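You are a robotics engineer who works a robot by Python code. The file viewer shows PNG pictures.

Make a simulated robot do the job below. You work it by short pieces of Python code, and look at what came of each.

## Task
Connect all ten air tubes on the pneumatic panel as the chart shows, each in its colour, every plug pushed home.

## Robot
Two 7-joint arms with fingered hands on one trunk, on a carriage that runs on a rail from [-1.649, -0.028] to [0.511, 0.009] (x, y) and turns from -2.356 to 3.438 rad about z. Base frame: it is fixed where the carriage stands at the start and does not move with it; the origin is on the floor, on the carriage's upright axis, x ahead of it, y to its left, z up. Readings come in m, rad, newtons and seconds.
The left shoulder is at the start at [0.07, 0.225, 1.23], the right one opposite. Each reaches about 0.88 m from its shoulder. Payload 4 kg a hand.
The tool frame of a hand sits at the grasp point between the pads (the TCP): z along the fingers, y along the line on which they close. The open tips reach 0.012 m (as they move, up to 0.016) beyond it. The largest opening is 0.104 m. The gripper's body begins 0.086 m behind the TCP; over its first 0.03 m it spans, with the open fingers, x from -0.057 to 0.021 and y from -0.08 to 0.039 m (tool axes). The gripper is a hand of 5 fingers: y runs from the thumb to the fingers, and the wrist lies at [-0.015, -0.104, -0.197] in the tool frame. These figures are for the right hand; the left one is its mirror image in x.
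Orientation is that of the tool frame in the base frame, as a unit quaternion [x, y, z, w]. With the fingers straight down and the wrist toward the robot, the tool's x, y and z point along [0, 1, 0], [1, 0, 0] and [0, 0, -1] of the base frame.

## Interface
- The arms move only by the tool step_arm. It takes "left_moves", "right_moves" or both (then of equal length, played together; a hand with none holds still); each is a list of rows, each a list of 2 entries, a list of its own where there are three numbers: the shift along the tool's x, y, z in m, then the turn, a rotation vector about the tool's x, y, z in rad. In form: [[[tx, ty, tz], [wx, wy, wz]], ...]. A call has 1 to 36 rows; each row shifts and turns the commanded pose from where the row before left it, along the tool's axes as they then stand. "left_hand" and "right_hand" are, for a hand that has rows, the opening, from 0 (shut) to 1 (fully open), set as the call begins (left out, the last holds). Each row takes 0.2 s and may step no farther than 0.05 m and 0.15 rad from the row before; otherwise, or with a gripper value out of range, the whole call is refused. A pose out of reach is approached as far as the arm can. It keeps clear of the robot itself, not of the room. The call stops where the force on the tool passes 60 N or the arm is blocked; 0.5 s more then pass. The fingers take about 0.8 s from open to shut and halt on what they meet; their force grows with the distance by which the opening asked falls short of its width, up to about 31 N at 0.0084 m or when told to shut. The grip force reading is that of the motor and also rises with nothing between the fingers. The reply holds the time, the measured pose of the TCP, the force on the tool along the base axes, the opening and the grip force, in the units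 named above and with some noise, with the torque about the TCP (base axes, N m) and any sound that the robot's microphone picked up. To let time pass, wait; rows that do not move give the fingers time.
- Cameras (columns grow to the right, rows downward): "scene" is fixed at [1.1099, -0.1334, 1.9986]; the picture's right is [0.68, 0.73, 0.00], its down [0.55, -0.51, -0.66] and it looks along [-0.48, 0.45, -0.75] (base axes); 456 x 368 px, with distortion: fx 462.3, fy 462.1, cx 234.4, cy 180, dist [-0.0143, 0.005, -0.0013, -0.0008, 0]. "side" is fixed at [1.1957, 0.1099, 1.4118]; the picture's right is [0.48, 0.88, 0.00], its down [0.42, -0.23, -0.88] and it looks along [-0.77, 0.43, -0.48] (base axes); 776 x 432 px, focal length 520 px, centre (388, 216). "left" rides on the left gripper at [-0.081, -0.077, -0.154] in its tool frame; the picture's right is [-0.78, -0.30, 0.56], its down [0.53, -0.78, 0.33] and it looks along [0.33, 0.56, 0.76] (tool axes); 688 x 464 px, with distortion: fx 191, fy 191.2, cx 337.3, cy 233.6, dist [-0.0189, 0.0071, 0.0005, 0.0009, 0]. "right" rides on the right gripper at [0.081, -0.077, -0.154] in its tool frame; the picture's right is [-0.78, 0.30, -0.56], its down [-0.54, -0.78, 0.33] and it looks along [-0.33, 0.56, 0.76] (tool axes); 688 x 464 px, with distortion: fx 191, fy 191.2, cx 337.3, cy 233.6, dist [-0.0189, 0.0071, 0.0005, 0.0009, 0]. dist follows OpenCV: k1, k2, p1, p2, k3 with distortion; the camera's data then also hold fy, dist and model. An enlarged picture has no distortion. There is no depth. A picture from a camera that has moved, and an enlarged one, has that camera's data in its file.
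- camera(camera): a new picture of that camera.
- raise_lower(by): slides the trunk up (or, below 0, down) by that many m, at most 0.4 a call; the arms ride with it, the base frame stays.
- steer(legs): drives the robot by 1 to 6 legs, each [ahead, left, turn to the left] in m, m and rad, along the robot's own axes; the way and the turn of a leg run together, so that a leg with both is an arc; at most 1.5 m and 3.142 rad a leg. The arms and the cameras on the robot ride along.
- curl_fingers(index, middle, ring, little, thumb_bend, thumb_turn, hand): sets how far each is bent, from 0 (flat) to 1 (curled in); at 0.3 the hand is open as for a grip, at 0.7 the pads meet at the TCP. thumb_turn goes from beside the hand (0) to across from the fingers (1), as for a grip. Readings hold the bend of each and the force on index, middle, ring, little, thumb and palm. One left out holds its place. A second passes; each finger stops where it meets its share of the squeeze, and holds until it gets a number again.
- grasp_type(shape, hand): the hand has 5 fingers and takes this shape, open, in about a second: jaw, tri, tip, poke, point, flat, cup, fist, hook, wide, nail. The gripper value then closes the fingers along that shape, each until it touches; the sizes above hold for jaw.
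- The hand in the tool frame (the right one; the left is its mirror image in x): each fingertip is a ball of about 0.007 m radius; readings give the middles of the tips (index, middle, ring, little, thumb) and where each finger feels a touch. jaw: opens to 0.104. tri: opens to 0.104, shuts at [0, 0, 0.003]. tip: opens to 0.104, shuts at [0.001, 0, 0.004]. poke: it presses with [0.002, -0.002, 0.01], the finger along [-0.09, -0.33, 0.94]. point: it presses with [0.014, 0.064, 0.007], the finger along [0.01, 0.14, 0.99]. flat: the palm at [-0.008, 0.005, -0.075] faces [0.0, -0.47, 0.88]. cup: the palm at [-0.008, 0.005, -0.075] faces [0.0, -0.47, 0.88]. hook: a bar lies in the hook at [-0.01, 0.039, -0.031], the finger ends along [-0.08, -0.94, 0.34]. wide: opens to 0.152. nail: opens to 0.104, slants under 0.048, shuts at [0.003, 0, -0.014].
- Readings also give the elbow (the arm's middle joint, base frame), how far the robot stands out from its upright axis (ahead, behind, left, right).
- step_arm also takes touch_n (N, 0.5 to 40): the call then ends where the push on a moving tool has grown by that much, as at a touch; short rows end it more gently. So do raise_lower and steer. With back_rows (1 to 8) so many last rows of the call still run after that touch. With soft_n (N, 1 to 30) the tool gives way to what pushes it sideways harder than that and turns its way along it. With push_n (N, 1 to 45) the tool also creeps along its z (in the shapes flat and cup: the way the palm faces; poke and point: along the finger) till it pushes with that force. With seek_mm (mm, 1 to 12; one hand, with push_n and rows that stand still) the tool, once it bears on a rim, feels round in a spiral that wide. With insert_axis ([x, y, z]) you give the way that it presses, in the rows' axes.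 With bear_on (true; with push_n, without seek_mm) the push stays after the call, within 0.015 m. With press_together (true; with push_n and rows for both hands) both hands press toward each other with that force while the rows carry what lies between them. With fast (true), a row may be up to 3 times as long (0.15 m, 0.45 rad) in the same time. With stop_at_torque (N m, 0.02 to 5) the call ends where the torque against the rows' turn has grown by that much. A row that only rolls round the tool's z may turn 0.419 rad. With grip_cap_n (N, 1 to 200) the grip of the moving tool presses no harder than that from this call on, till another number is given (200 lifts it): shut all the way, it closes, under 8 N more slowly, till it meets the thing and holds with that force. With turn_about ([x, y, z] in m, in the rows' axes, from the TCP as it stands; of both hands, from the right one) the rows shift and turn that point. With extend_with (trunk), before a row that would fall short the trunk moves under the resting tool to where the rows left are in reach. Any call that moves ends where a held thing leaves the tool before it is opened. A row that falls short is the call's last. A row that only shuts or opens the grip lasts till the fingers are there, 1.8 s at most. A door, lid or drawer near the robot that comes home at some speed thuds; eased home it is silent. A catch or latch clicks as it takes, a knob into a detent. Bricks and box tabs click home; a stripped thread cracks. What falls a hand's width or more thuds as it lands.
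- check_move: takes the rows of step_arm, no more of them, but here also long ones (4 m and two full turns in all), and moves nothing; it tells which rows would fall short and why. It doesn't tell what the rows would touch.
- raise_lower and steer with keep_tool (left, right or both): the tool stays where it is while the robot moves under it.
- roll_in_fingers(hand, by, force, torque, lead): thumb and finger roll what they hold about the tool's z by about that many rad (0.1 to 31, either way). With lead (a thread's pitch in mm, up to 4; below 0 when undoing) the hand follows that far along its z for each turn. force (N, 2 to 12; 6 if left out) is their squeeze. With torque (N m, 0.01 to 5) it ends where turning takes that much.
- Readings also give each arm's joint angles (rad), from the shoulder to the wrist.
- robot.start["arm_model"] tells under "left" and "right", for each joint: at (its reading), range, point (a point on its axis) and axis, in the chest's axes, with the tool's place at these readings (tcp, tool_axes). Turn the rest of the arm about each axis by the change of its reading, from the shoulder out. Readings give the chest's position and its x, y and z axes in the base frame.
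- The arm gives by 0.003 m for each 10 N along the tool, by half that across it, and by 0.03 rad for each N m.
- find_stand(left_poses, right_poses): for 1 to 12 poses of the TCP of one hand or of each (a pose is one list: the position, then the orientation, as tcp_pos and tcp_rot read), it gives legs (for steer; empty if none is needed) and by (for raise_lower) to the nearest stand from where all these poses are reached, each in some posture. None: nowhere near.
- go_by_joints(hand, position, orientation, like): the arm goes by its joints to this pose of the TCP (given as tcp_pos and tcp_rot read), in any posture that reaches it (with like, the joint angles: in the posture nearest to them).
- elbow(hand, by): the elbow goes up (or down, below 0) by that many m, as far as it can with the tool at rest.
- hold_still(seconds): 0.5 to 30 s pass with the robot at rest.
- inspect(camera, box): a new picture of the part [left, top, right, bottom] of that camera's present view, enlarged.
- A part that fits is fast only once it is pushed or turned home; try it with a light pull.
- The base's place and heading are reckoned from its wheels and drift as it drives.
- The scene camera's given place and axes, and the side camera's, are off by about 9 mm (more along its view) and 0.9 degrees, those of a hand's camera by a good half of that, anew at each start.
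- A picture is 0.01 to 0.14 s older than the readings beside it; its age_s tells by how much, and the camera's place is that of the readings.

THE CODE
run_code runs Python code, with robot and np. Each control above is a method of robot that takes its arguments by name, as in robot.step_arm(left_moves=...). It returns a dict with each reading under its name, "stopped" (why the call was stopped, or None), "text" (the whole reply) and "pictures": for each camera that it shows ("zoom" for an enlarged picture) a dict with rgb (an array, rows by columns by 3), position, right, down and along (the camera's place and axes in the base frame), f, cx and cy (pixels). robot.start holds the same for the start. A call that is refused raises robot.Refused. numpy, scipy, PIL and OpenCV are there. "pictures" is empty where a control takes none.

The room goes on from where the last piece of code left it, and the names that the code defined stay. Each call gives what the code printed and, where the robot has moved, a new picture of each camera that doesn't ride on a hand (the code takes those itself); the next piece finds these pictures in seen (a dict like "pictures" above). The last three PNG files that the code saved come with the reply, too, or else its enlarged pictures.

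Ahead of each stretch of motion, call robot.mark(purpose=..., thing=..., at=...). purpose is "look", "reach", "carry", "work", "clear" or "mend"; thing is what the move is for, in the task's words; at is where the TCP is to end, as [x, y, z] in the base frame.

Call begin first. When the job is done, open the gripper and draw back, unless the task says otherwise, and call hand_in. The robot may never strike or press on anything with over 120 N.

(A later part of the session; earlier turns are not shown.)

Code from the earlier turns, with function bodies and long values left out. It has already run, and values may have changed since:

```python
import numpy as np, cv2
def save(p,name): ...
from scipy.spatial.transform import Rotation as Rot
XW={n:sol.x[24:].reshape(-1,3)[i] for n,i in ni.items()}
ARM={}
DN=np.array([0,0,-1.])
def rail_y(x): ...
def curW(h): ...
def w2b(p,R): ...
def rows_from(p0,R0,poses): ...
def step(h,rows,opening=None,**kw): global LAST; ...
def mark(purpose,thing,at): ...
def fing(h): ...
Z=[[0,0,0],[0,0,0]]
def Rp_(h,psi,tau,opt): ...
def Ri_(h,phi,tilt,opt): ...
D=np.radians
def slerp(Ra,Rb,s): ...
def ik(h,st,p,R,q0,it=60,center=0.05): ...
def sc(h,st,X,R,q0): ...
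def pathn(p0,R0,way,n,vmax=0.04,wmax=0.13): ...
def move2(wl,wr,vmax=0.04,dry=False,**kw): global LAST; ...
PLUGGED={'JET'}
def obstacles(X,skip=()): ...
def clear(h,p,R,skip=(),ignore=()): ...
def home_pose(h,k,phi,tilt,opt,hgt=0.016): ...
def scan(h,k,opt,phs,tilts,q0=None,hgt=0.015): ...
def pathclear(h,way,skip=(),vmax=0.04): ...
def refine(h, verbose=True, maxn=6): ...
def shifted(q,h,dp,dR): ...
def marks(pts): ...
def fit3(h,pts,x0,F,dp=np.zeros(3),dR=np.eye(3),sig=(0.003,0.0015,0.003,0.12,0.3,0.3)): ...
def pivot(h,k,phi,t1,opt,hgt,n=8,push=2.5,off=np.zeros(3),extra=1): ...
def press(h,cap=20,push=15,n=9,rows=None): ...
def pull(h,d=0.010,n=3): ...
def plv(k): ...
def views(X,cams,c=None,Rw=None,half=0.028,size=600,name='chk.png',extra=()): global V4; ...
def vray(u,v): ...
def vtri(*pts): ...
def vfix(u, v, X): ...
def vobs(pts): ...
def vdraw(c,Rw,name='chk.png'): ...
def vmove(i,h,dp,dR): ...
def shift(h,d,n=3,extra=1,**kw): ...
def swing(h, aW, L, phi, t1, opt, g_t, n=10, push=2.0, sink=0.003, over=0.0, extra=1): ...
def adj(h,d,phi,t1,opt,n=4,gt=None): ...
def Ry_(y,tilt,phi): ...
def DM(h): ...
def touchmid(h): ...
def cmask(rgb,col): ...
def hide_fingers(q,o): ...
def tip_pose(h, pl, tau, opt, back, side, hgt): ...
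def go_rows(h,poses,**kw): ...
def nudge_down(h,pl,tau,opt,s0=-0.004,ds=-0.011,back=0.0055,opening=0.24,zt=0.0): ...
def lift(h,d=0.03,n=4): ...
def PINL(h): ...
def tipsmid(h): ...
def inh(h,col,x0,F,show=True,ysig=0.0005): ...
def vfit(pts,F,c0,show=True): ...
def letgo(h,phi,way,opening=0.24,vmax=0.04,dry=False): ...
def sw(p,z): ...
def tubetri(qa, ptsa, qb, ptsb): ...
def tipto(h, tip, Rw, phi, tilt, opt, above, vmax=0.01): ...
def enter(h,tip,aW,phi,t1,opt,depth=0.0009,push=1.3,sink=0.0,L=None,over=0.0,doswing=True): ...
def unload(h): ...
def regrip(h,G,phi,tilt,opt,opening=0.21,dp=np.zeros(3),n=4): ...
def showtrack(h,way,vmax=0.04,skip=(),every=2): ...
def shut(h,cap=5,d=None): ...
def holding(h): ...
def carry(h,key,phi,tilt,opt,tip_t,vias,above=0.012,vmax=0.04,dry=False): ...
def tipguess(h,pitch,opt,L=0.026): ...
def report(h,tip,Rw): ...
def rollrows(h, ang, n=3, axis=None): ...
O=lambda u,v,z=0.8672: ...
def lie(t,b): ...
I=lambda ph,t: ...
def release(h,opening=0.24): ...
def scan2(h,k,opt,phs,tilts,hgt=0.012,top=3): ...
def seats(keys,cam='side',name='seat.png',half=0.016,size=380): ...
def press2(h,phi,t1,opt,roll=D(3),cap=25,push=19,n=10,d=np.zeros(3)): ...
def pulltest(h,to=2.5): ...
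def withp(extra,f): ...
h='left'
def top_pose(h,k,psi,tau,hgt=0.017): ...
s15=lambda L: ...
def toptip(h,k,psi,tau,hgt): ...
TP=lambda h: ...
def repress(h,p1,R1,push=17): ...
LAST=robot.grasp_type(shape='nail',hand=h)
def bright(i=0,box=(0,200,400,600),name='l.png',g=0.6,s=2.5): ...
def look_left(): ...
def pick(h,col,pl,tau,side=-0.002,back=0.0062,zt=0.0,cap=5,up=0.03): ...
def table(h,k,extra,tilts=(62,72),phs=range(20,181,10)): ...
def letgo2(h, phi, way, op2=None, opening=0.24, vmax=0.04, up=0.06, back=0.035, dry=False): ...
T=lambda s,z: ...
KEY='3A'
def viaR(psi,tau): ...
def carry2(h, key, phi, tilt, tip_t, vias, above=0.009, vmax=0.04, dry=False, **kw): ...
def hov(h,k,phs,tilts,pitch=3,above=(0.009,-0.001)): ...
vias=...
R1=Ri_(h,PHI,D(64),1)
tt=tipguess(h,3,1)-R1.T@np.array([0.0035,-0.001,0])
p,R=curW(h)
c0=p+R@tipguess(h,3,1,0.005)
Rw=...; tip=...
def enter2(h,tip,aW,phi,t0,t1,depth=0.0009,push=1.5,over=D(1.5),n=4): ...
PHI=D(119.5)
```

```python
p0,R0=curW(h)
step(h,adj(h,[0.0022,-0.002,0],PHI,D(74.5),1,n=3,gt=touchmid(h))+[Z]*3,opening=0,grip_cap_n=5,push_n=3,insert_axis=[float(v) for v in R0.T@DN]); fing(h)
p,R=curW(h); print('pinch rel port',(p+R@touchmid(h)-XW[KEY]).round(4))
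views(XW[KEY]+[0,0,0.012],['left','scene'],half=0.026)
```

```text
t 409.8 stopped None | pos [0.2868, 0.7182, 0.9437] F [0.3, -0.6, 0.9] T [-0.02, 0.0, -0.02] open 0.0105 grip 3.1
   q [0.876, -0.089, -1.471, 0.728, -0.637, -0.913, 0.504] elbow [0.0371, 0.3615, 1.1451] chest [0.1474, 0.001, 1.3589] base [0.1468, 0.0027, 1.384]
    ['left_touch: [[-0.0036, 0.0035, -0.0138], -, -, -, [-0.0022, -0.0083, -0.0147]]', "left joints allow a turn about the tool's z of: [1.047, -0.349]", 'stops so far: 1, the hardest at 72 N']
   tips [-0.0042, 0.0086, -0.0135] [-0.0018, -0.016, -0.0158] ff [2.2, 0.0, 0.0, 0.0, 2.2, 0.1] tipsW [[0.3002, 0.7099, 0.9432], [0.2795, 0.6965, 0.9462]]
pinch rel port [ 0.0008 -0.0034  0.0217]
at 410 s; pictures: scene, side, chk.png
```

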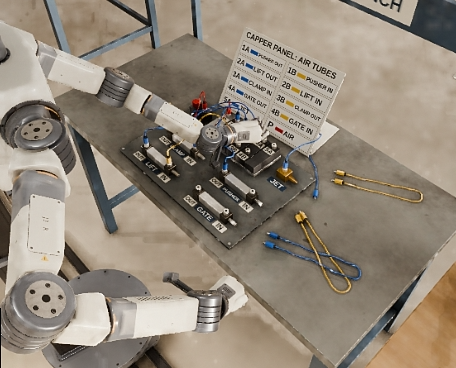

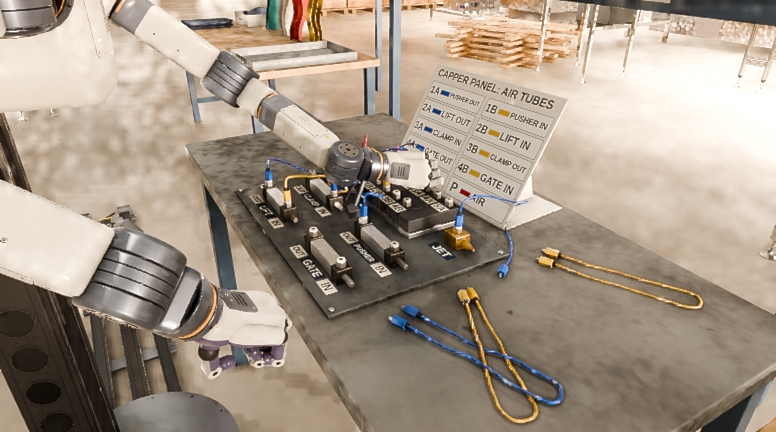

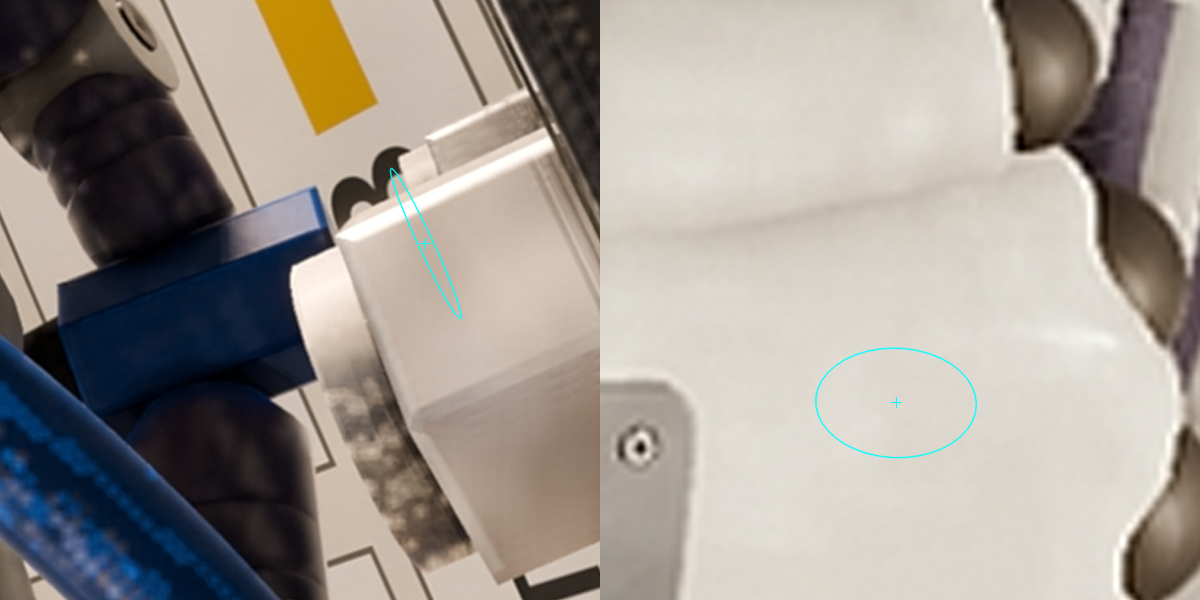

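```python
p0,R0=curW(h)
step(h,adj(h,[-0.0014,0.003,0],PHI,D(74.5),1,n=2,gt=touchmid(h))+[Z]*2,push_n=1.3,insert_axis=[float(v) for v in R0.T@DN]); fing(h)
p,R=curW(h); print('pinch rel port',(p+R@touchmid(h)-XW[KEY]).round(4))
views(XW[KEY]+[0,0,0.012],['left'],half=0.026)
```

```text
t 411.0 stopped None | pos [0.2853, 0.7231, 0.9438] F [0.7, 0.4, 1.2] T [-0.02, 0.0, 0.01] open 0.0087 grip 2.7
   q [0.88, -0.098, -1.468, 0.707, -0.637, -0.908, 0.508] elbow [0.0405, 0.3604, 1.1474] chest [0.1475, 0.0011, 1.3588] base [0.1468, 0.0027, 1.384]
    ['left_touch: [[-0.0032, 0.0041, -0.0143], -, -, -, [-0.0013, -0.0092, -0.0146]]', "left joints allow a turn about the tool's z of: [1.047, -0.349]", 'stops so far: 1, the hardest at 72 N']
   tips [-0.0039, 0.009, -0.0131] [-0.0021, -0.0142, -0.0152] ff [3.7, 0.0, 0.1, 0.1, 4.1, 0.1] tipsW [[0.299, 0.7156, 0.9436], [0.2796, 0.7027, 0.9459]]
pinch rel port [-0.0007  0.0015  0.0226]
at 411 s; pictures: scene, side, chk.png
```

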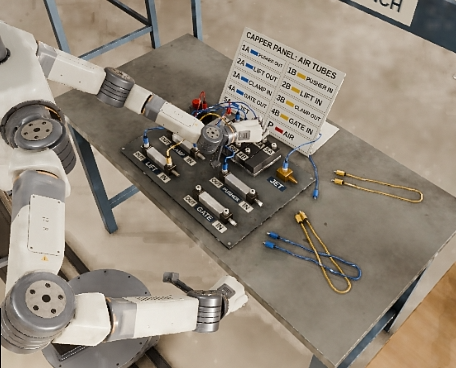

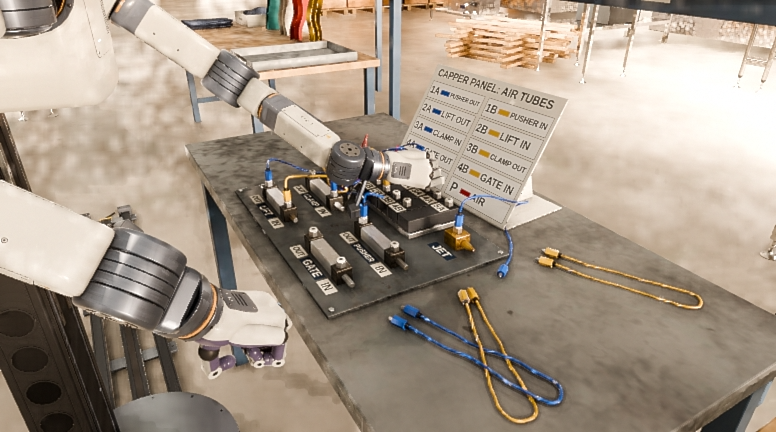

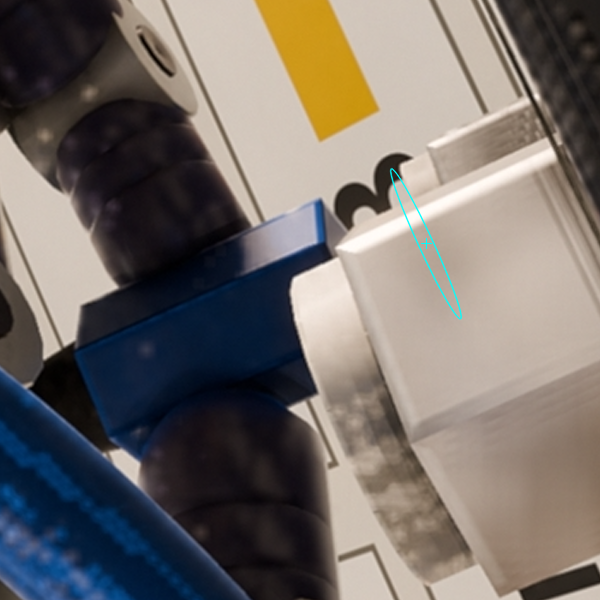

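```python
snap=press2(h,PHI,D(74),1,roll=D(2),d=np.array([0.0002,-0.0005,0])); print(snap)
views(XW[KEY]+[0,0,0.008],['left','side'],half=0.022)
```

```text
clear at home (0.0041, 'cam', 'panel')
t 413.2 stopped None | pos [0.2887, 0.7215, 0.938] F [0.6, 1.7, 17.3] T [-0.22, -0.14, 0.0] open 0.0061 grip 25.1
   q [0.871, -0.117, -1.475, 0.653, -0.691, -0.876, 0.599] elbow [0.0477, 0.3557, 1.1446] chest [0.1481, -0.0011, 1.3603] base [0.1468, 0.0027, 1.384]
    ['left_touch: [[-0.0024, 0.0058, -0.0145], -, -, -, [-0.0005, -0.007, -0.0161]]', "left joints allow a turn about the tool's z of: [1.047, -0.175]", 'stops so far: 1, the hardest at 72 N']
   tips [-0.0042, 0.0087, -0.0137] [0.0011, -0.0125, -0.0169] ff [21.9, 0.0, 0.0, 0.0, 23.9, 0.1] tipsW [[0.3024, 0.7131, 0.9381], [0.2845, 0.7012, 0.9432]]
moved [ 3.4 -1.6 -5.8]
False
at 413 s; pictures: scene, side, chk.png
```

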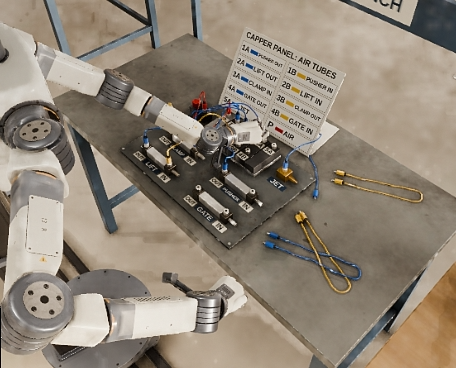

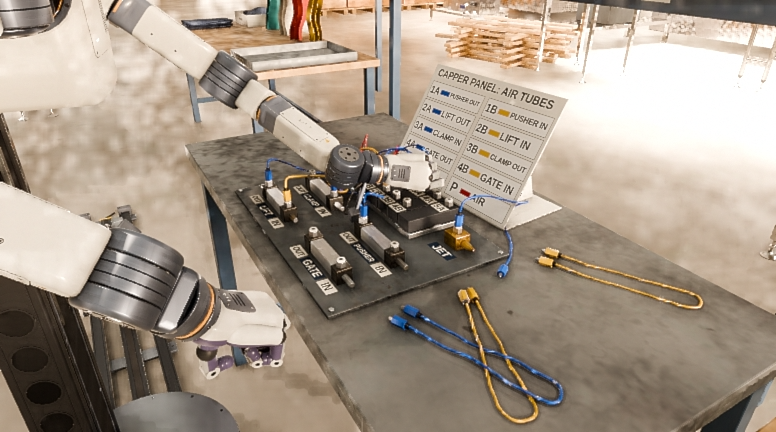

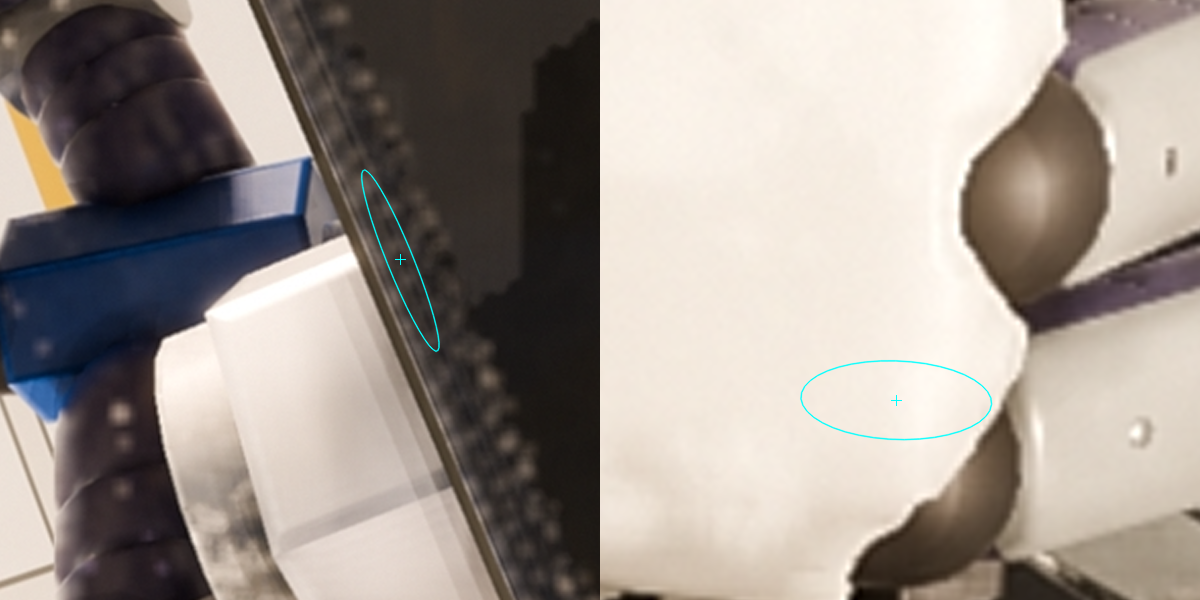

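```python
def relean(h,d,roll,dtilt=0.0,n=4,hold=3,cap=27,push=20):
    gt=touchmid(h); p0,R0=curW(h); g0=p0+R0@gt; y=R0[:,1]*[1,1,0]; y/=np.linalg.norm(y); ax=np.cross([0,0,1.],-y); zb=R0[:,2]*[1,1,0]; at=np.cross(zb/np.linalg.norm(zb),[0,0,1.]); poses=[]
    for s in np.linspace(0,1,n+1)[1:]:
        R=Rot.from_rotvec(ax*roll*s).as_matrix()@Rot.from_rotvec(at*dtilt*s).as_matrix()@R0; poses.append((g0+s*np.array(d)-R@gt,R))
    pe,Re=poses[-1]; dz=(pe+Re@gt)[2]-XW[KEY][2]-0.0135
    print('tilt',np.degrees(np.arccos(-Re[2,2])).round(1),'clear at home',clear(h,pe-[0,0,max(dz,0)],Re,skip=(KEY,)))
    return rows_from(p0,R0,poses)+[Z]*hold
p,R=curW(h); print('pinch rel port',(p+R@touchmid(h)-XW[KEY]).round(4),'tilt',np.degrees(np.arccos(-R[2,2])))
y=R[:,1]*[1,1,0]; rows=relean(h,-0.004*y,D(3),D(-1.5))
```

```text
pinch rel port [0.0045 0.0002 0.0178] tilt 74.04921321725277
tilt 72.6 clear at home (0.0048, 'cam', 'panel')
at 413 s; pictures: none, as the robot has not moved
```

```python
snap=press(h,27,20,rows=rows); print(snap)
p,R=curW(h); print('pinch rel port',(p+R@touchmid(h)-XW[KEY]).round(4))
views(XW[KEY]+[0,0,0.008],['left'],half=0.022)
```

```text
t 414.8 stopped None | pos [0.2878, 0.7224, 0.9358] F [3.9, 4.8, 19.2] T [-0.15, -0.2, 0.1] open 0.0056 grip 26.7
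   q [0.86, -0.096, -1.475, 0.677, -0.731, -0.88, 0.677] elbow [0.0389, 0.3547, 1.1441] chest [0.1486, -0.0009, 1.3603] base [0.1468, 0.0027, 1.384]
    ['left_touch: [[-0.0029, 0.0063, -0.014], -, -, -, [0.001, -0.0064, -0.0145]]', "left joints allow a turn about the tool's z of: [1.047, -0.175]", 'stops so far: 1, the hardest at 72 N']
   tips [-0.0042, 0.0093, -0.013] [0.0019, -0.0116, -0.0167] ff [25.4, 0.0, 0.1, 0.0, 23.7, 0.0] tipsW [[0.3016, 0.7149, 0.9365], [0.2838, 0.7028, 0.9413]]
moved [-0.9  0.9 -2.2]
False
pinch rel port [0.0033 0.0023 0.0161]
at 415 s; pictures: scene, side, chk.png
```

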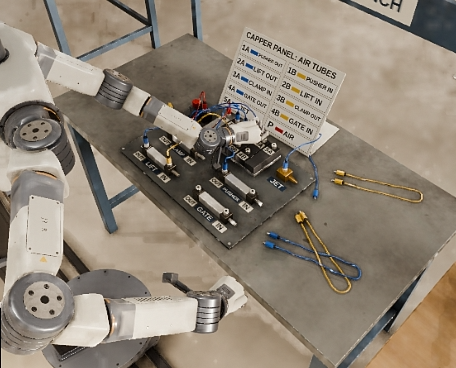

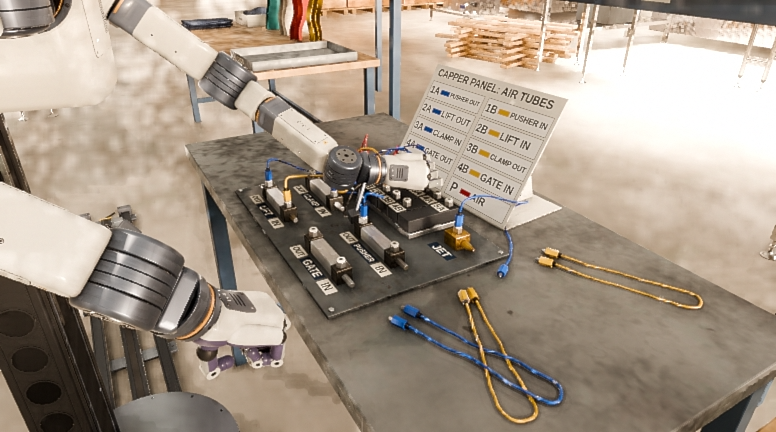

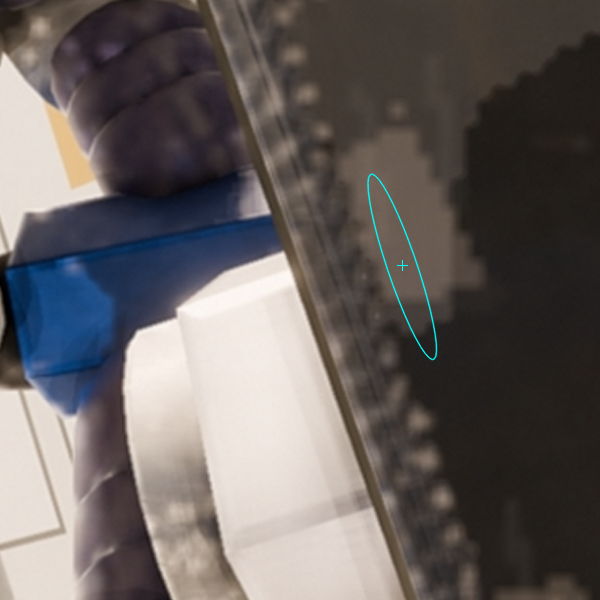

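```python
mark('mend','plug in 3A',curW(h)[0])
p,R=curW(h); y=R[:,1]*[1,1,0]; F=np.array(LAST[h+'_wrist_force'])
shift(h,np.array([0,0,(F[2]-1)/1500])+0.0035*y,2,extra=1); fing(h)
p,R=curW(h); print('pinch rel port',(p+R@touchmid(h)-XW[KEY]).round(4))
views(XW[KEY]+[0,0,0.012],['left'],half=0.026)
```

```text
t 415.6 stopped None | pos [0.2856, 0.7218, 0.938] F [0.3, -0.4, 1.7] T [0.03, -0.05, 0.0] open 0.0055 grip 27.3
   q [0.862, -0.08, -1.464, 0.716, -0.709, -0.887, 0.642] elbow [0.035, 0.3573, 1.1429] chest [0.1482, 0.0017, 1.3592] base [0.1468, 0.0026, 1.386]
    ['left_touch: [[-0.0025, 0.0056, -0.0139], -, -, -, [-0.0008, -0.0078, -0.0152]]', "left joints allow a turn about the tool's z of: [1.222, -0.349]", 'stops so far: 1, the hardest at 72 N']
   tips [-0.0042, 0.0093, -0.013] [-0.0002, -0.0121, -0.0163] ff [26.2, 0.0, 0.0, 0.0, 26.3, 0.1] tipsW [[0.2994, 0.7142, 0.9388], [0.2814, 0.7019, 0.9416]]
pinch rel port [0.0005 0.0009 0.0177]
at 416 s; pictures: scene, side, chk.png
```

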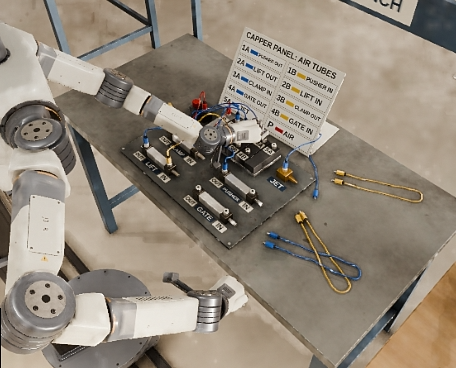

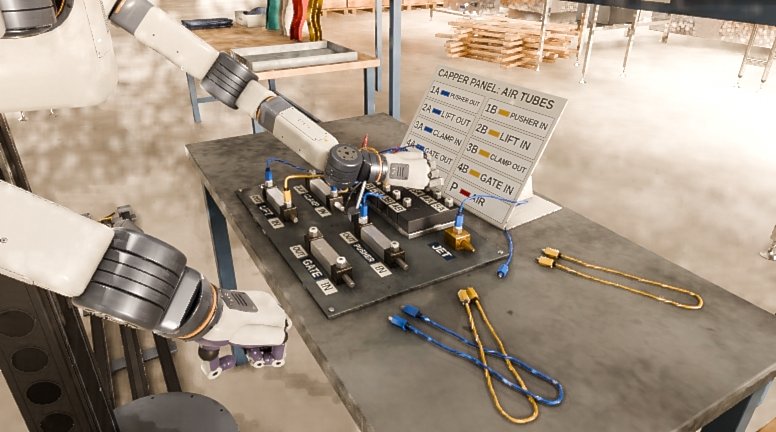

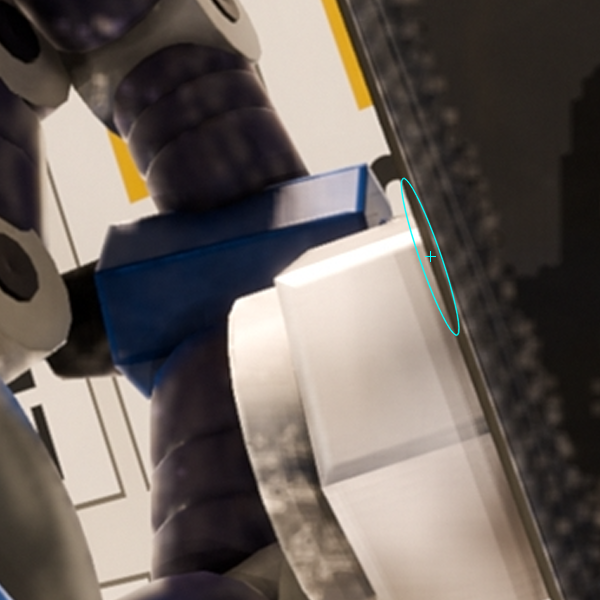

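```python
regrip(h,XW[KEY]+[0,0,0.0195],PHI,D(69.5),1,opening=0.2,dp=np.array([0.0008,-0.0006,0]),n=3)
views(XW[KEY]+[0,0,0.012],['left'],half=0.026)
```

```text
clear (0.005, 't_ip', 'p2A')
t 417.5 stopped None | pos [0.2856, 0.7216, 0.9403] F [1.3, 0.0, -0.3] T [-0.01, -0.02, 0.02] open 0.0213 grip 0.1
   q [0.894, -0.058, -1.466, 0.778, -0.531, -0.888, 0.473] elbow [0.0297, 0.3635, 1.1512] chest [0.1481, 0.002, 1.3593] base [0.1468, 0.0027, 1.384]
    ["left joints allow a turn about the tool's z of: [1.047, -0.524]", 'stops so far: 1, the hardest at 72 N']
   tips [-0.003, 0.0177, -0.0146] [-0.0026, -0.0179, -0.0149] ff [0.0, 0.0, 0.0, 0.0, 0.0, 0.0] tipsW [[0.3073, 0.7173, 0.9425], [0.2764, 0.6997, 0.9431]]
at 418 s; pictures: scene, side, chk.png
```

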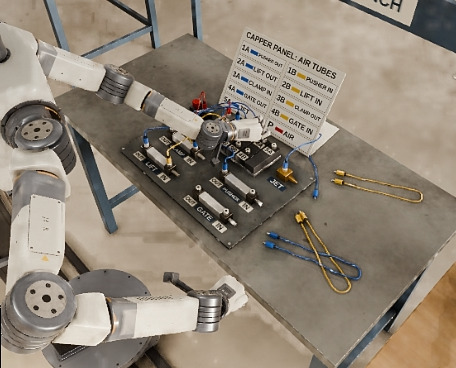

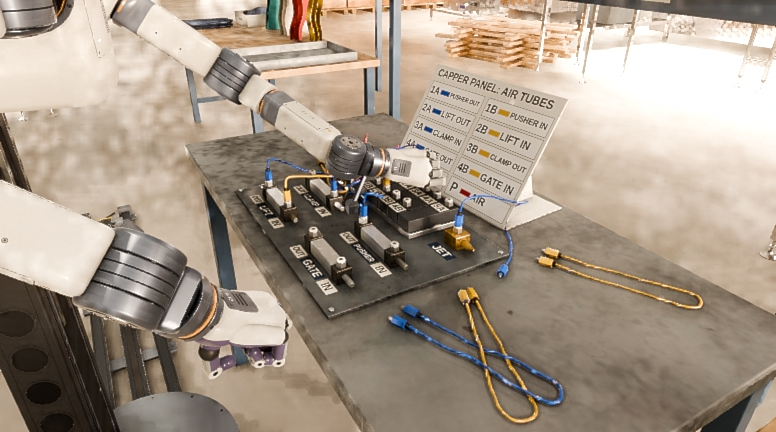

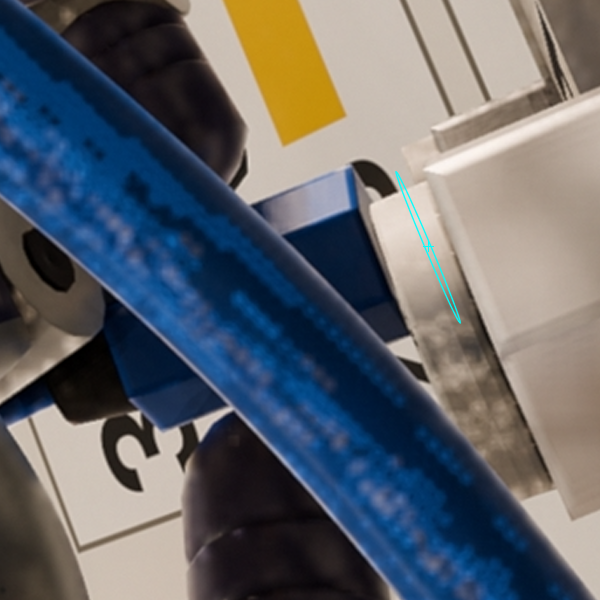

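```python
p,R=curW(h); y=R[:,1]*[1,1,0]
step(h,[[[float(v) for v in R.T@(-0.002*y)],[0,0,0]],Z],opening=0,grip_cap_n=25); fing(h)
p,R=curW(h); print('pinch rel port',(p+R@touchmid(h)-XW[KEY]).round(4))
mark('work','plug into port 3A',p-[0,0,0.005])
rr=rollrows(h,D(7),n=5); 
snap=press(h,25,20,rows=[Z]+rr+[Z]*2); print(snap)
p,R=curW(h); print('pinch rel port',(p+R@touchmid(h)-XW[KEY]).round(4), clear(h,p,R,skip=(KEY,)))
views(XW[KEY]+[0,0,0.008],['left'],half=0.022)
```

```text
t 418.4 stopped None | pos [0.2831, 0.7208, 0.9378] F [-0.5, 0.9, 1.0] T [0.03, -0.04, -0.02] open 0.0118 grip 25.0
   q [0.892, -0.054, -1.466, 0.78, -0.532, -0.888, 0.475] elbow [0.0269, 0.3637, 1.1495] chest [0.1481, 0.0019, 1.3593] base [0.1468, 0.0027, 1.384]
    ['left_touch: [[-0.0037, 0.0066, -0.0149], [0.0104, 0.0068, -0.0254], -, -, [-0.0021, -0.0066, -0.0159]]', "left joints allow a turn about the tool's z of: [1.047, -0.524]", 'stops so far: 1, the hardest at 72 N']
   tips [-0.0026, 0.0111, -0.0141] [-0.0039, -0.0125, -0.0159] ff [4.5, 0.5, 0.1, 0.0, 3.9, 0.0] tipsW [[0.2988, 0.7138, 0.9402], [0.2793, 0.7003, 0.9396]]
pinch rel port [-0.0003 -0.0004  0.0174]
t 420.3 stopped None | pos [0.2835, 0.7212, 0.9306] F [1.3, 2.0, 17.6] T [-0.2, -0.13, 0.01] open 0.0078 grip 24.5
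   q [0.864, -0.073, -1.482, 0.709, -0.689, -0.869, 0.709] elbow [0.0328, 0.3567, 1.1415] chest [0.1477, -0.0005, 1.3595] base [0.1468, 0.0027, 1.386]
    ['left_touch: [[-0.0029, 0.0071, -0.0144], -, -, -, [-0.0006, -0.0066, -0.015]]', "left joints allow a turn about the tool's z of: [1.222, -0.349]", 'heard: snap', 'stops so far: 1, the hardest at 72 N']
   tips [-0.0026, 0.0111, -0.0141] [0.0001, -0.0114, -0.0168] ff [22.2, 0.0, 0.0, 0.0, 21.7, 0.0] tipsW [[0.2989, 0.7141, 0.9344], [0.2799, 0.7014, 0.9351]]
moved [ 0.4  0.4 -7.2]
True
pinch rel port [-0.0005  0.0009  0.0111] (0.005, 'cam', 'PUSHER')
at 420 s; pictures: scene, side, chk.png
```

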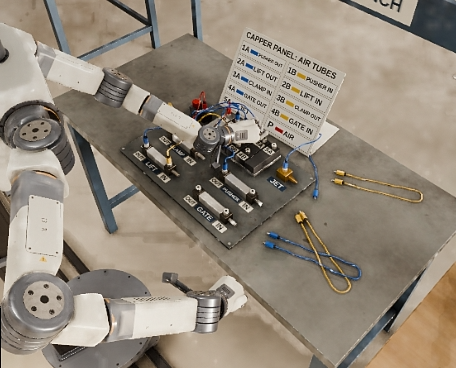

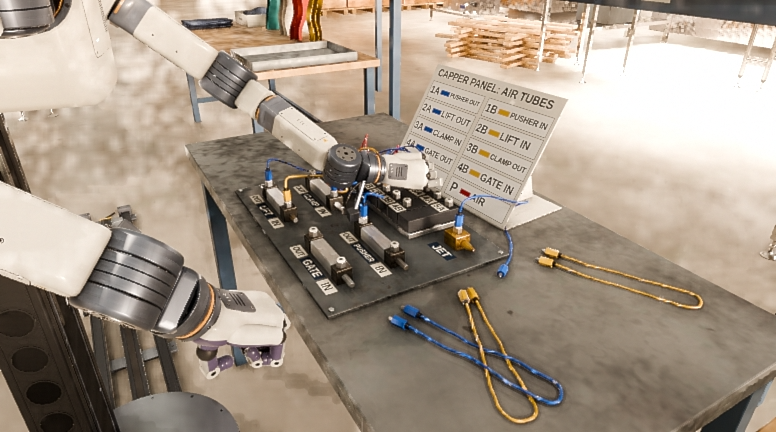

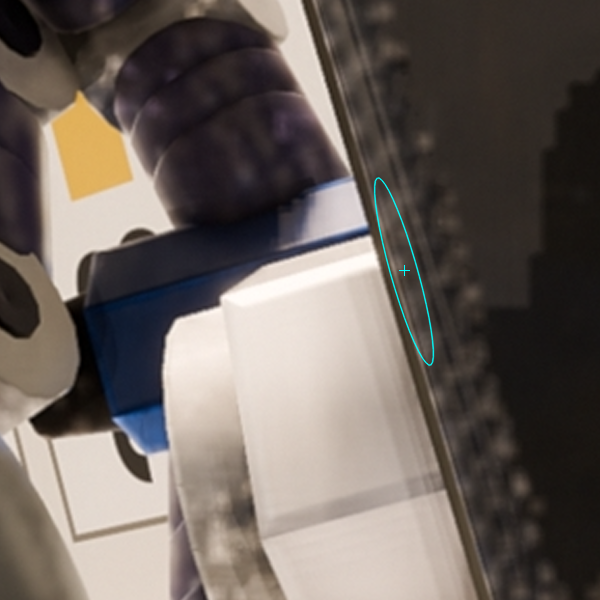

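```python
ok=pulltest(h,1.5); print(ok); PLUGGED.add(KEY)
hr='right'
def bestik(h,st,p,R,seeds):
    r=[ik(h,st,*w2b(p,R),q,it=45) for q in seeds]; return min(r,key=lambda t:(t[1]>0.002,t[1] if t[1]>0.002 else -t[2]))
qr=np.array(LAST['right_joint angles']); print(qr, ARM[hr]['rng'].round(2).tolist())
seeds=[qr,np.array([0.6,-0.3,0.8,1.3,0.3,-1.1,-0.3])*1,np.array([0.6,-0.3,0.3,1.3,-0.5,-1.1,0.8])]
tasks={'yD':(np.array([-0.065,0.635,0.853]),Rp_(hr,D(155),D(8),1)),'yDf':(np.array([-0.068,0.59,0.853]),Rp_(hr,D(169),D(8),1))}
for k,ph in (('CLAMP_OUT',95),('CLAMP_OUT',138),('3B',100),('3B',145),('1B',40),('PUSHER_IN',90),('4A',115),('4A',160),('GATE_OUT',90),('GATE_IN',90),('4B',100),('4B',145),('5A',112)):
    tasks[f'{k}{ph}']=home_pose(hr,k,D(ph),D(72),1)
for n,c,ps in (('yA',(0.62,0.59),156),('bA',(0.62,0.46),-155),('yB',(0.6,0.79),-147),('bB',(0.59,0.675),-55)):
    tasks[n]=(np.array([*c,0.853]),Rp_(hr,D(ps),D(8),1))
print(' '*18,' '.join(f'{n[-7:]:>7s}' for n in tasks))
for x,hd,z in ((0.147,1.7,1.3),(0.147,1.9,1.36),(0.147,1.9,1.27),(0.147,2.1,1.27),(0.05,1.8,1.3),(0.3,2.1,1.25),(0.3,1.8,1.25),(0.45,2.1,1.2),(0.5,2.3,1.2)):
    out=[]
    for n,(p,R) in tasks.items():
        q,e,m,pts=bestik(hr,(x,rail_y(x),z,hd),p,R,seeds); out.append(f'{m:7.2f}' if e<0.002 else f'  e{e*1000:4.0f}')
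    print(f'{x:5.3f} {hd:4.2f} {z:4.2f}   ',' '.join(out))
```

```text
t 421.4 stopped None | pos [0.2837, 0.7199, 0.9325] F [3.1, 3.0, 1.7] T [-0.03, -0.01, 0.04] open 0.0076 grip 25.3
   q [0.864, -0.054, -1.473, 0.754, -0.67, -0.883, 0.674] elbow [0.0253, 0.3616, 1.1416] chest [0.1485, 0.0022, 1.3586] base [0.1468, 0.0027, 1.384]
    ['left_touch: [[-0.0027, 0.0068, -0.0142], -, -, -, [-0.0035, -0.0062, -0.0149]]', "left joints allow a turn about the tool's z of: [1.222, -0.349]", 'stops so far: 1, the hardest at 72 N']
moved [ 0.2 -1.3  1.9]
t 422.1 stopped None | pos [0.2834, 0.7201, 0.9329] F [1.6, 2.9, 0.7] T [0.03, 0.04, 0.08] open 0.0076 grip 24.8
   q [0.864, -0.052, -1.471, 0.757, -0.667, -0.885, 0.67] elbow [0.0253, 0.3616, 1.1416] chest [0.1485, 0.0026, 1.3586] base [0.1468, 0.0027, 1.384]
    ['left_touch: [[-0.0033, 0.0079, -0.0141], -, -, -, [-0.0025, -0.0067, -0.0146]]', "left joints allow a turn about the tool's z of: [1.222, -0.349]", 'stops so far: 1, the hardest at 72 N']
moved [-0.3  0.2  0.4]
t 422.8 stopped None | pos [0.2827, 0.7213, 0.9339] F [3.0, 3.1, 0.1] T [0.11, 0.04, 0.06] open 0.0076 grip 24.9
   q [0.864, -0.045, -1.47, 0.773, -0.663, -0.89, 0.661] elbow [0.0218, 0.3592, 1.1425] chest [0.1493, 0.0026, 1.359] base [0.1468, 0.0027, 1.384]
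    ['left_touch: [[-0.0027, 0.0073, -0.014], -, -, -, [-0.0028, -0.0071, -0.0155]]', "left joints allow a turn about the tool's z of: [1.222, -0.349]", 'stops so far: 1, the hardest at 72 N']
moved [-0.7  1.2  1. ]
False
[ 1.559  1.967 -2.217  1.812  2.227 -0.55  -1.038] [[-1.15, 2.97], [-0.4, 2.57], [-2.57, 2.57], [0.03, 2.51], [-2.86, 2.86], [-2.01, 2.01], [-3.0, 3.0]]
                        yD     yDf P_OUT95 _OUT138   3B100   3B145    1B40 ER_IN90   4A115   4A160 E_OUT90 TE_IN90   4B100   4B145   5A112      yA      bA      yB      bB
0.147 1.70 1.30       0.00    0.15    0.64    0.37    0.86    0.07    0.56    0.71    1.03   e  65    0.32    0.24    0.90    0.02    1.01    0.86    0.75   e  84   e 113
0.147 1.90 1.36       0.15    0.28    0.70    0.93    0.92    0.75    0.66    0.39    0.99   e  64    0.49    0.16    0.97    0.63    0.95    0.84    0.75   e 100   e 116
0.147 1.90 1.27       0.24    0.33    0.44    0.68    0.67    0.85    0.66    0.40    1.20   e  25    0.20    0.26    0.72    0.73    1.23    0.80    0.63   e  60   e  79
0.147 2.10 1.27       0.36    0.43    0.33    0.56    0.60    0.87    0.56    0.34    1.09   e  30    0.22    0.21    0.51    0.75    0.80    0.80    0.55   e  55   e  67
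0.050 1.80 1.30       0.33    0.41    0.48    0.80    0.91    0.00    0.72    0.30    0.89   e 104    0.21    0.23    0.99    0.00    0.81    0.95    0.64   e 125   e 143
0.300 2.10 1.25       0.00    0.19    0.56    0.66    0.48    0.95    0.51    0.26    0.88    0.00    0.03    0.12    0.48    0.97    0.87    0.53    0.47    0.72    0.26
0.300 1.80 1.25      e  87   e  54    0.56    0.86    0.68    0.29    0.33    0.33    1.05   e   4    0.11    0.13    0.65    0.26    1.07    0.64    0.49    0.09   e  30
0.450 2.10 1.20      e 105   e  69    0.45    0.87    0.53    0.90    0.27    0.06    0.82    0.21    0.05   e  30    0.47    0.86    0.76    0.30    0.09    1.08    0.42
0.500 2.30 1.20      e 116   e  86    0.52    0.88    0.48    0.80    0.34    0.01    0.73    0.96    0.06   e  33    0.40    0.76    0.66    0.22    0.01    1.04    0.56
at 423 s; pictures: scene, side
```

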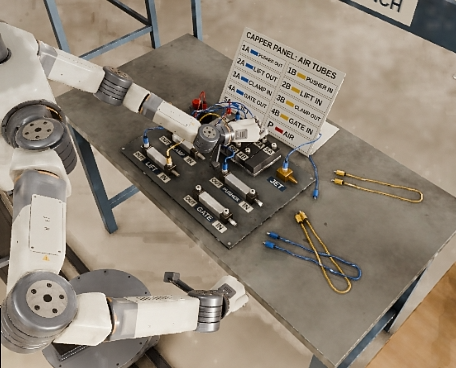

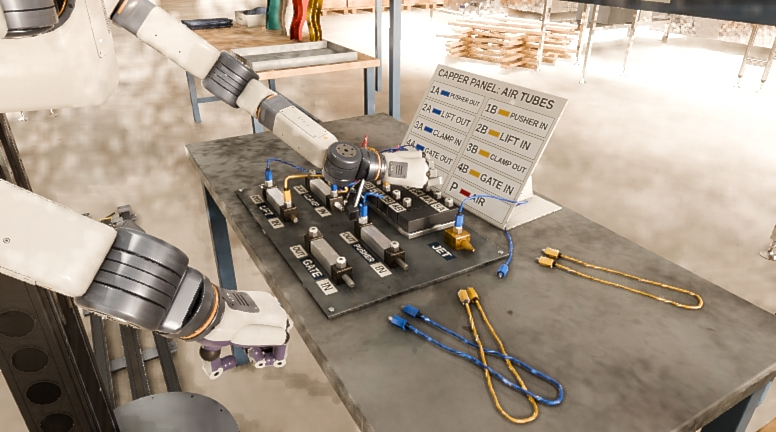

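```python
p,R=curW(h); print('pinch rel port',(p+R@touchmid(h)-XW[KEY]).round(4))
views(XW[KEY]+[0,0,0.012],['left'],half=0.026); 
r=robot.camera(camera='left'); save(r['pictures']['left'],'l.png'); look_left()
views(XW[KEY]+[0,0,0.012],['left'],half=0.026)
```

```text
pinch rel port [-0.0011  0.0006  0.0135]
at 423 s; pictures: md.png, ms.png, chk.png
```

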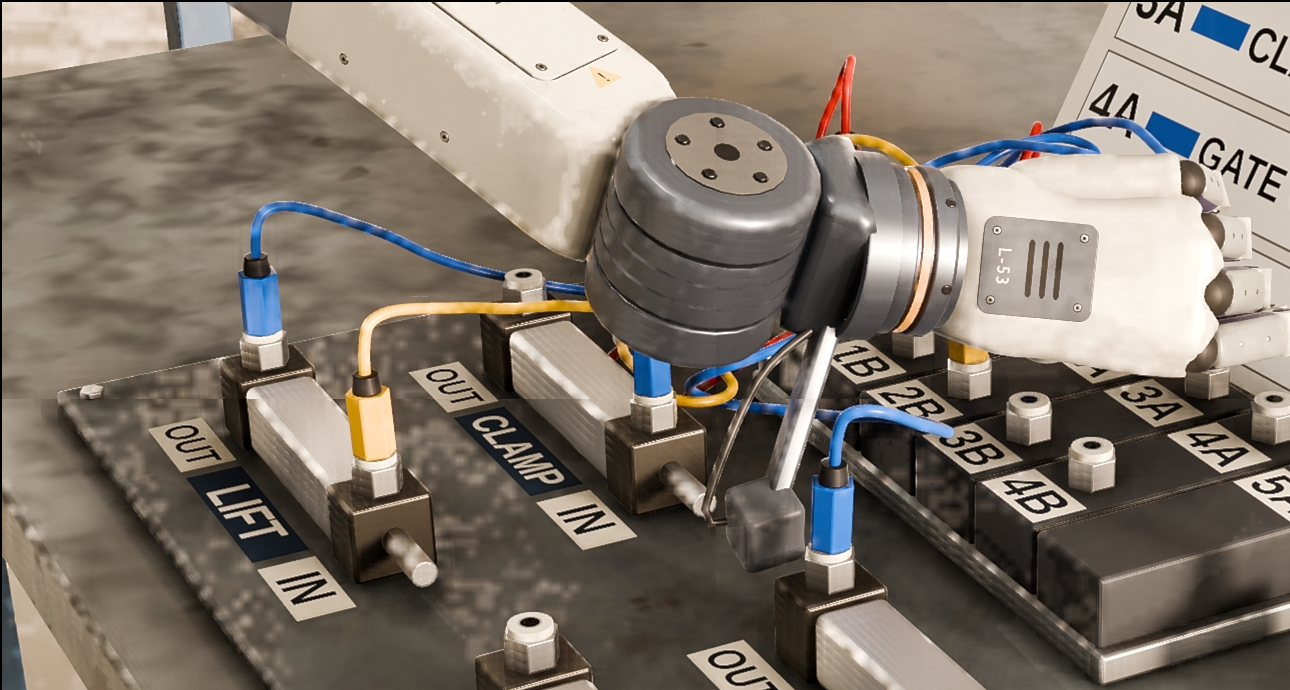

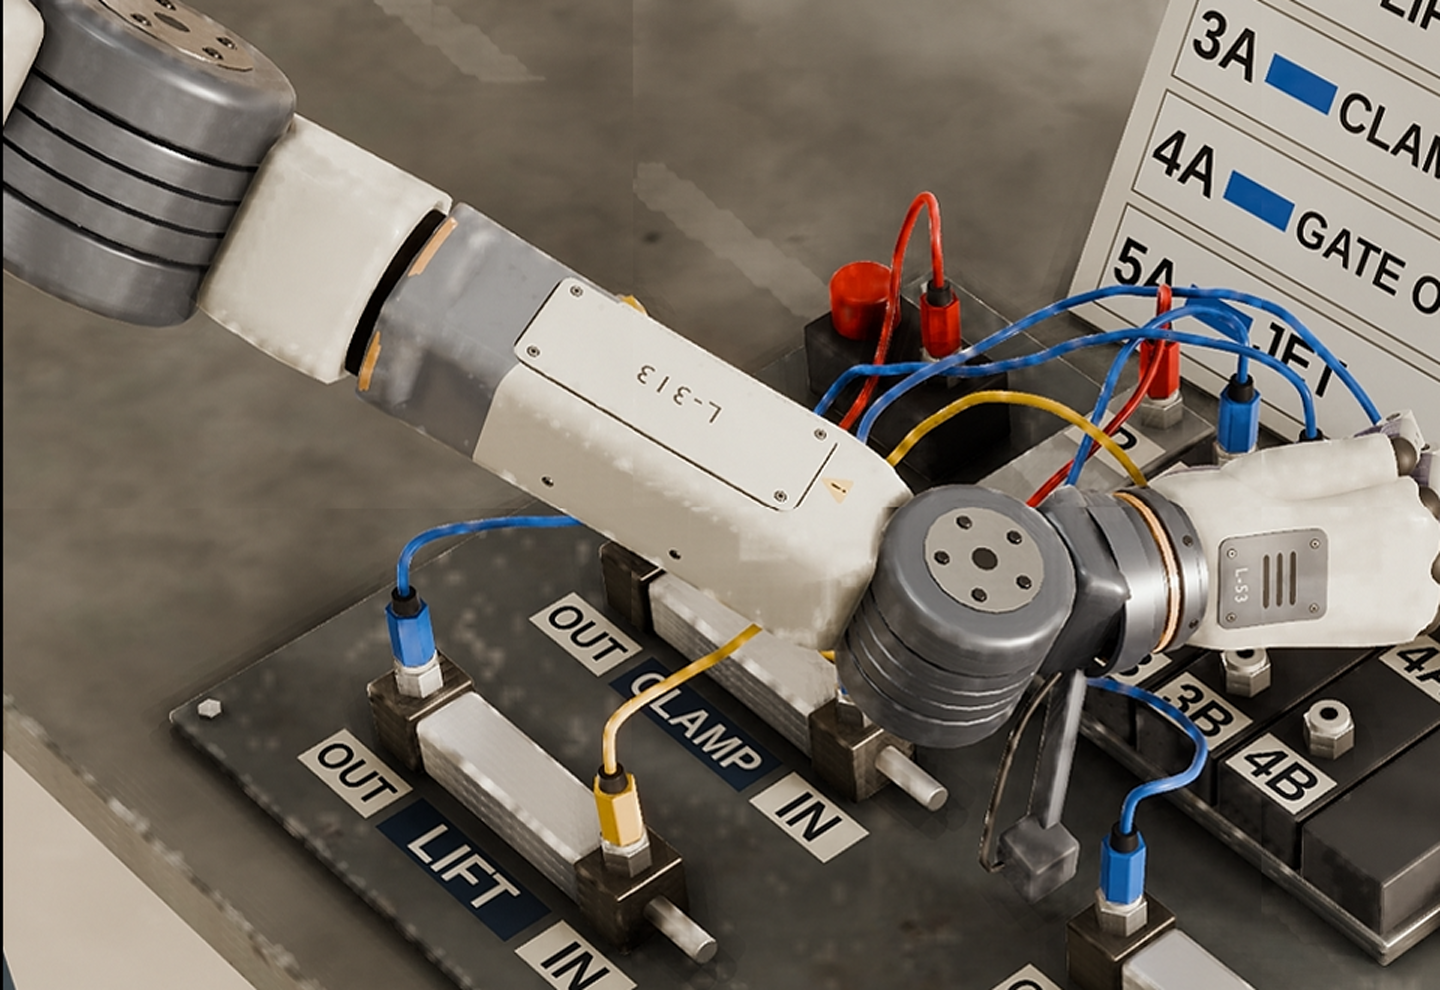

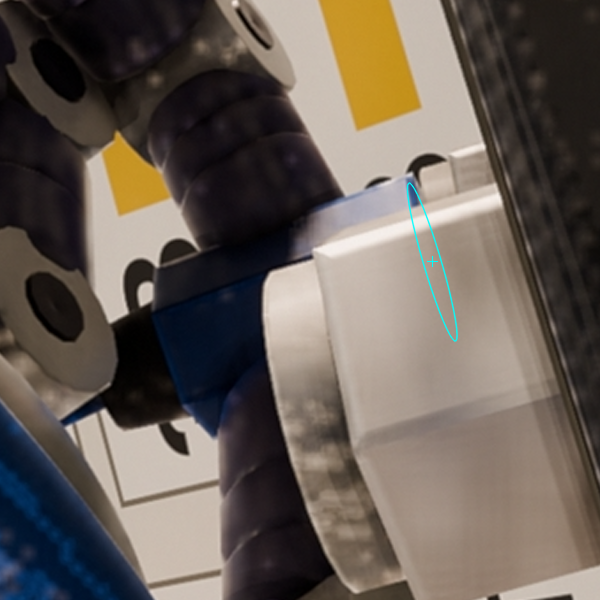

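```python
Rk=Rp_(h,D(-15),D(0),1)
way=[(np.array([0.285,0.66,1.07]),0.3),(np.array([0.12,0.56,1.10]),0.7),(np.array([-0.12,0.48,1.08]),1.0),(np.array([-0.30,0.42,1.06]),Rk)]
NEXT='rest'; letgo2(h,PHI,way,opening=0.21,back=0.025,vmax=0.045,dry=True)
```

```text
path clear (0.0007, 'cam', 'pPUSHER_OUT', 1)
22 rows; check: every row is in reach
left fingertips at the last pose, as now bent (base frame): [[-0.296, 0.429, 1.074], [-0.31, 0.42, 1.119], [-0.326, 0.422, 1.126], [-0.338, 0.424, 1.13], [-0.302, 0.409, 1.076]]
0 [0.287 0.712 0.946] (0.006, 'cam', 'pPUSHER_OUT') [ 0.85 -0.03 -1.43  0.85 -0.66 -0.92  0.59] 0.0 0.38 [0.02 0.36 1.14]
2 [0.294 0.692 1.013] (0.0395, 'cam', 'pPUSHER_OUT') [ 0.86  0.03 -1.27  1.16 -0.45 -1.1   0.37] 0.0 0.43 [-0.    0.37  1.14]
4 [0.285 0.661 1.069] (0.1043, 't_ip', 'p2B') [ 0.86  0.06 -1.13  1.41 -0.28 -1.32  0.3 ] 0.0 0.46 [-0.01  0.37  1.14]
6 [0.24  0.62  1.088] (0.1309, 't_tip', 'p2B') [ 0.8   0.16 -1.01  1.69 -0.16 -1.51  0.33] 0.0 0.5 [-0.05  0.36  1.13]
8 [0.157 0.577 1.099] (0.1571, 't_ip', 'pCLAMP_IN') [ 0.68  0.35 -0.85  2.    0.01 -1.66  0.4 ] 0.0 0.35 [-0.12  0.34  1.12]
10 [0.081 0.544 1.099] (0.1757, 't_ip', 'pLIFT_OUT') [ 0.57  0.56 -0.69  2.2   0.22 -1.68  0.49] 0.0 0.31 [-0.19  0.31  1.12]
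12 [0.005 0.519 1.093] (0.1785, 't_ip', 'pLIFT_OUT') [ 0.41  0.83 -0.51  2.32  0.46 -1.56  0.6 ] 0.0 0.19 [-0.28  0.27  1.15]
14 [-0.072  0.495  1.085] (0.2101, 't_ip', 'pLIFT_OUT') [ 0.1   1.2  -0.25  2.35  0.73 -1.25  0.72] 0.0 0.17 [-0.36  0.2   1.23]
16 [-0.148  0.471  1.077] (0.2242, 't_tip', 'table') [-0.61  1.18  0.48  2.31  0.94 -1.09  0.5 ] 0.0 0.2 [-0.38  0.12  1.25]
18 [-0.224  0.445  1.069] (0.216, 't_tip', 'table') [-0.68  0.89  0.75  2.23  1.08 -1.19  0.07] 0.0 0.28 [-0.35  0.05  1.19]
20 [-0.289  0.424  1.061] (0.2084, 't_tip', 'table') [-0.67  0.74  0.9   2.11  1.19 -1.27 -0.23] 0.0 0.4 [-0.32  0.02  1.16]
21 [-0.3   0.42  1.06] (0.207, 't_tip', 'table') [-0.64  0.71  0.93  2.09  1.19 -1.31 -0.28] 0.0 0.42 [-0.32  0.02  1.15]
at 423 s; pictures: scene, side
```

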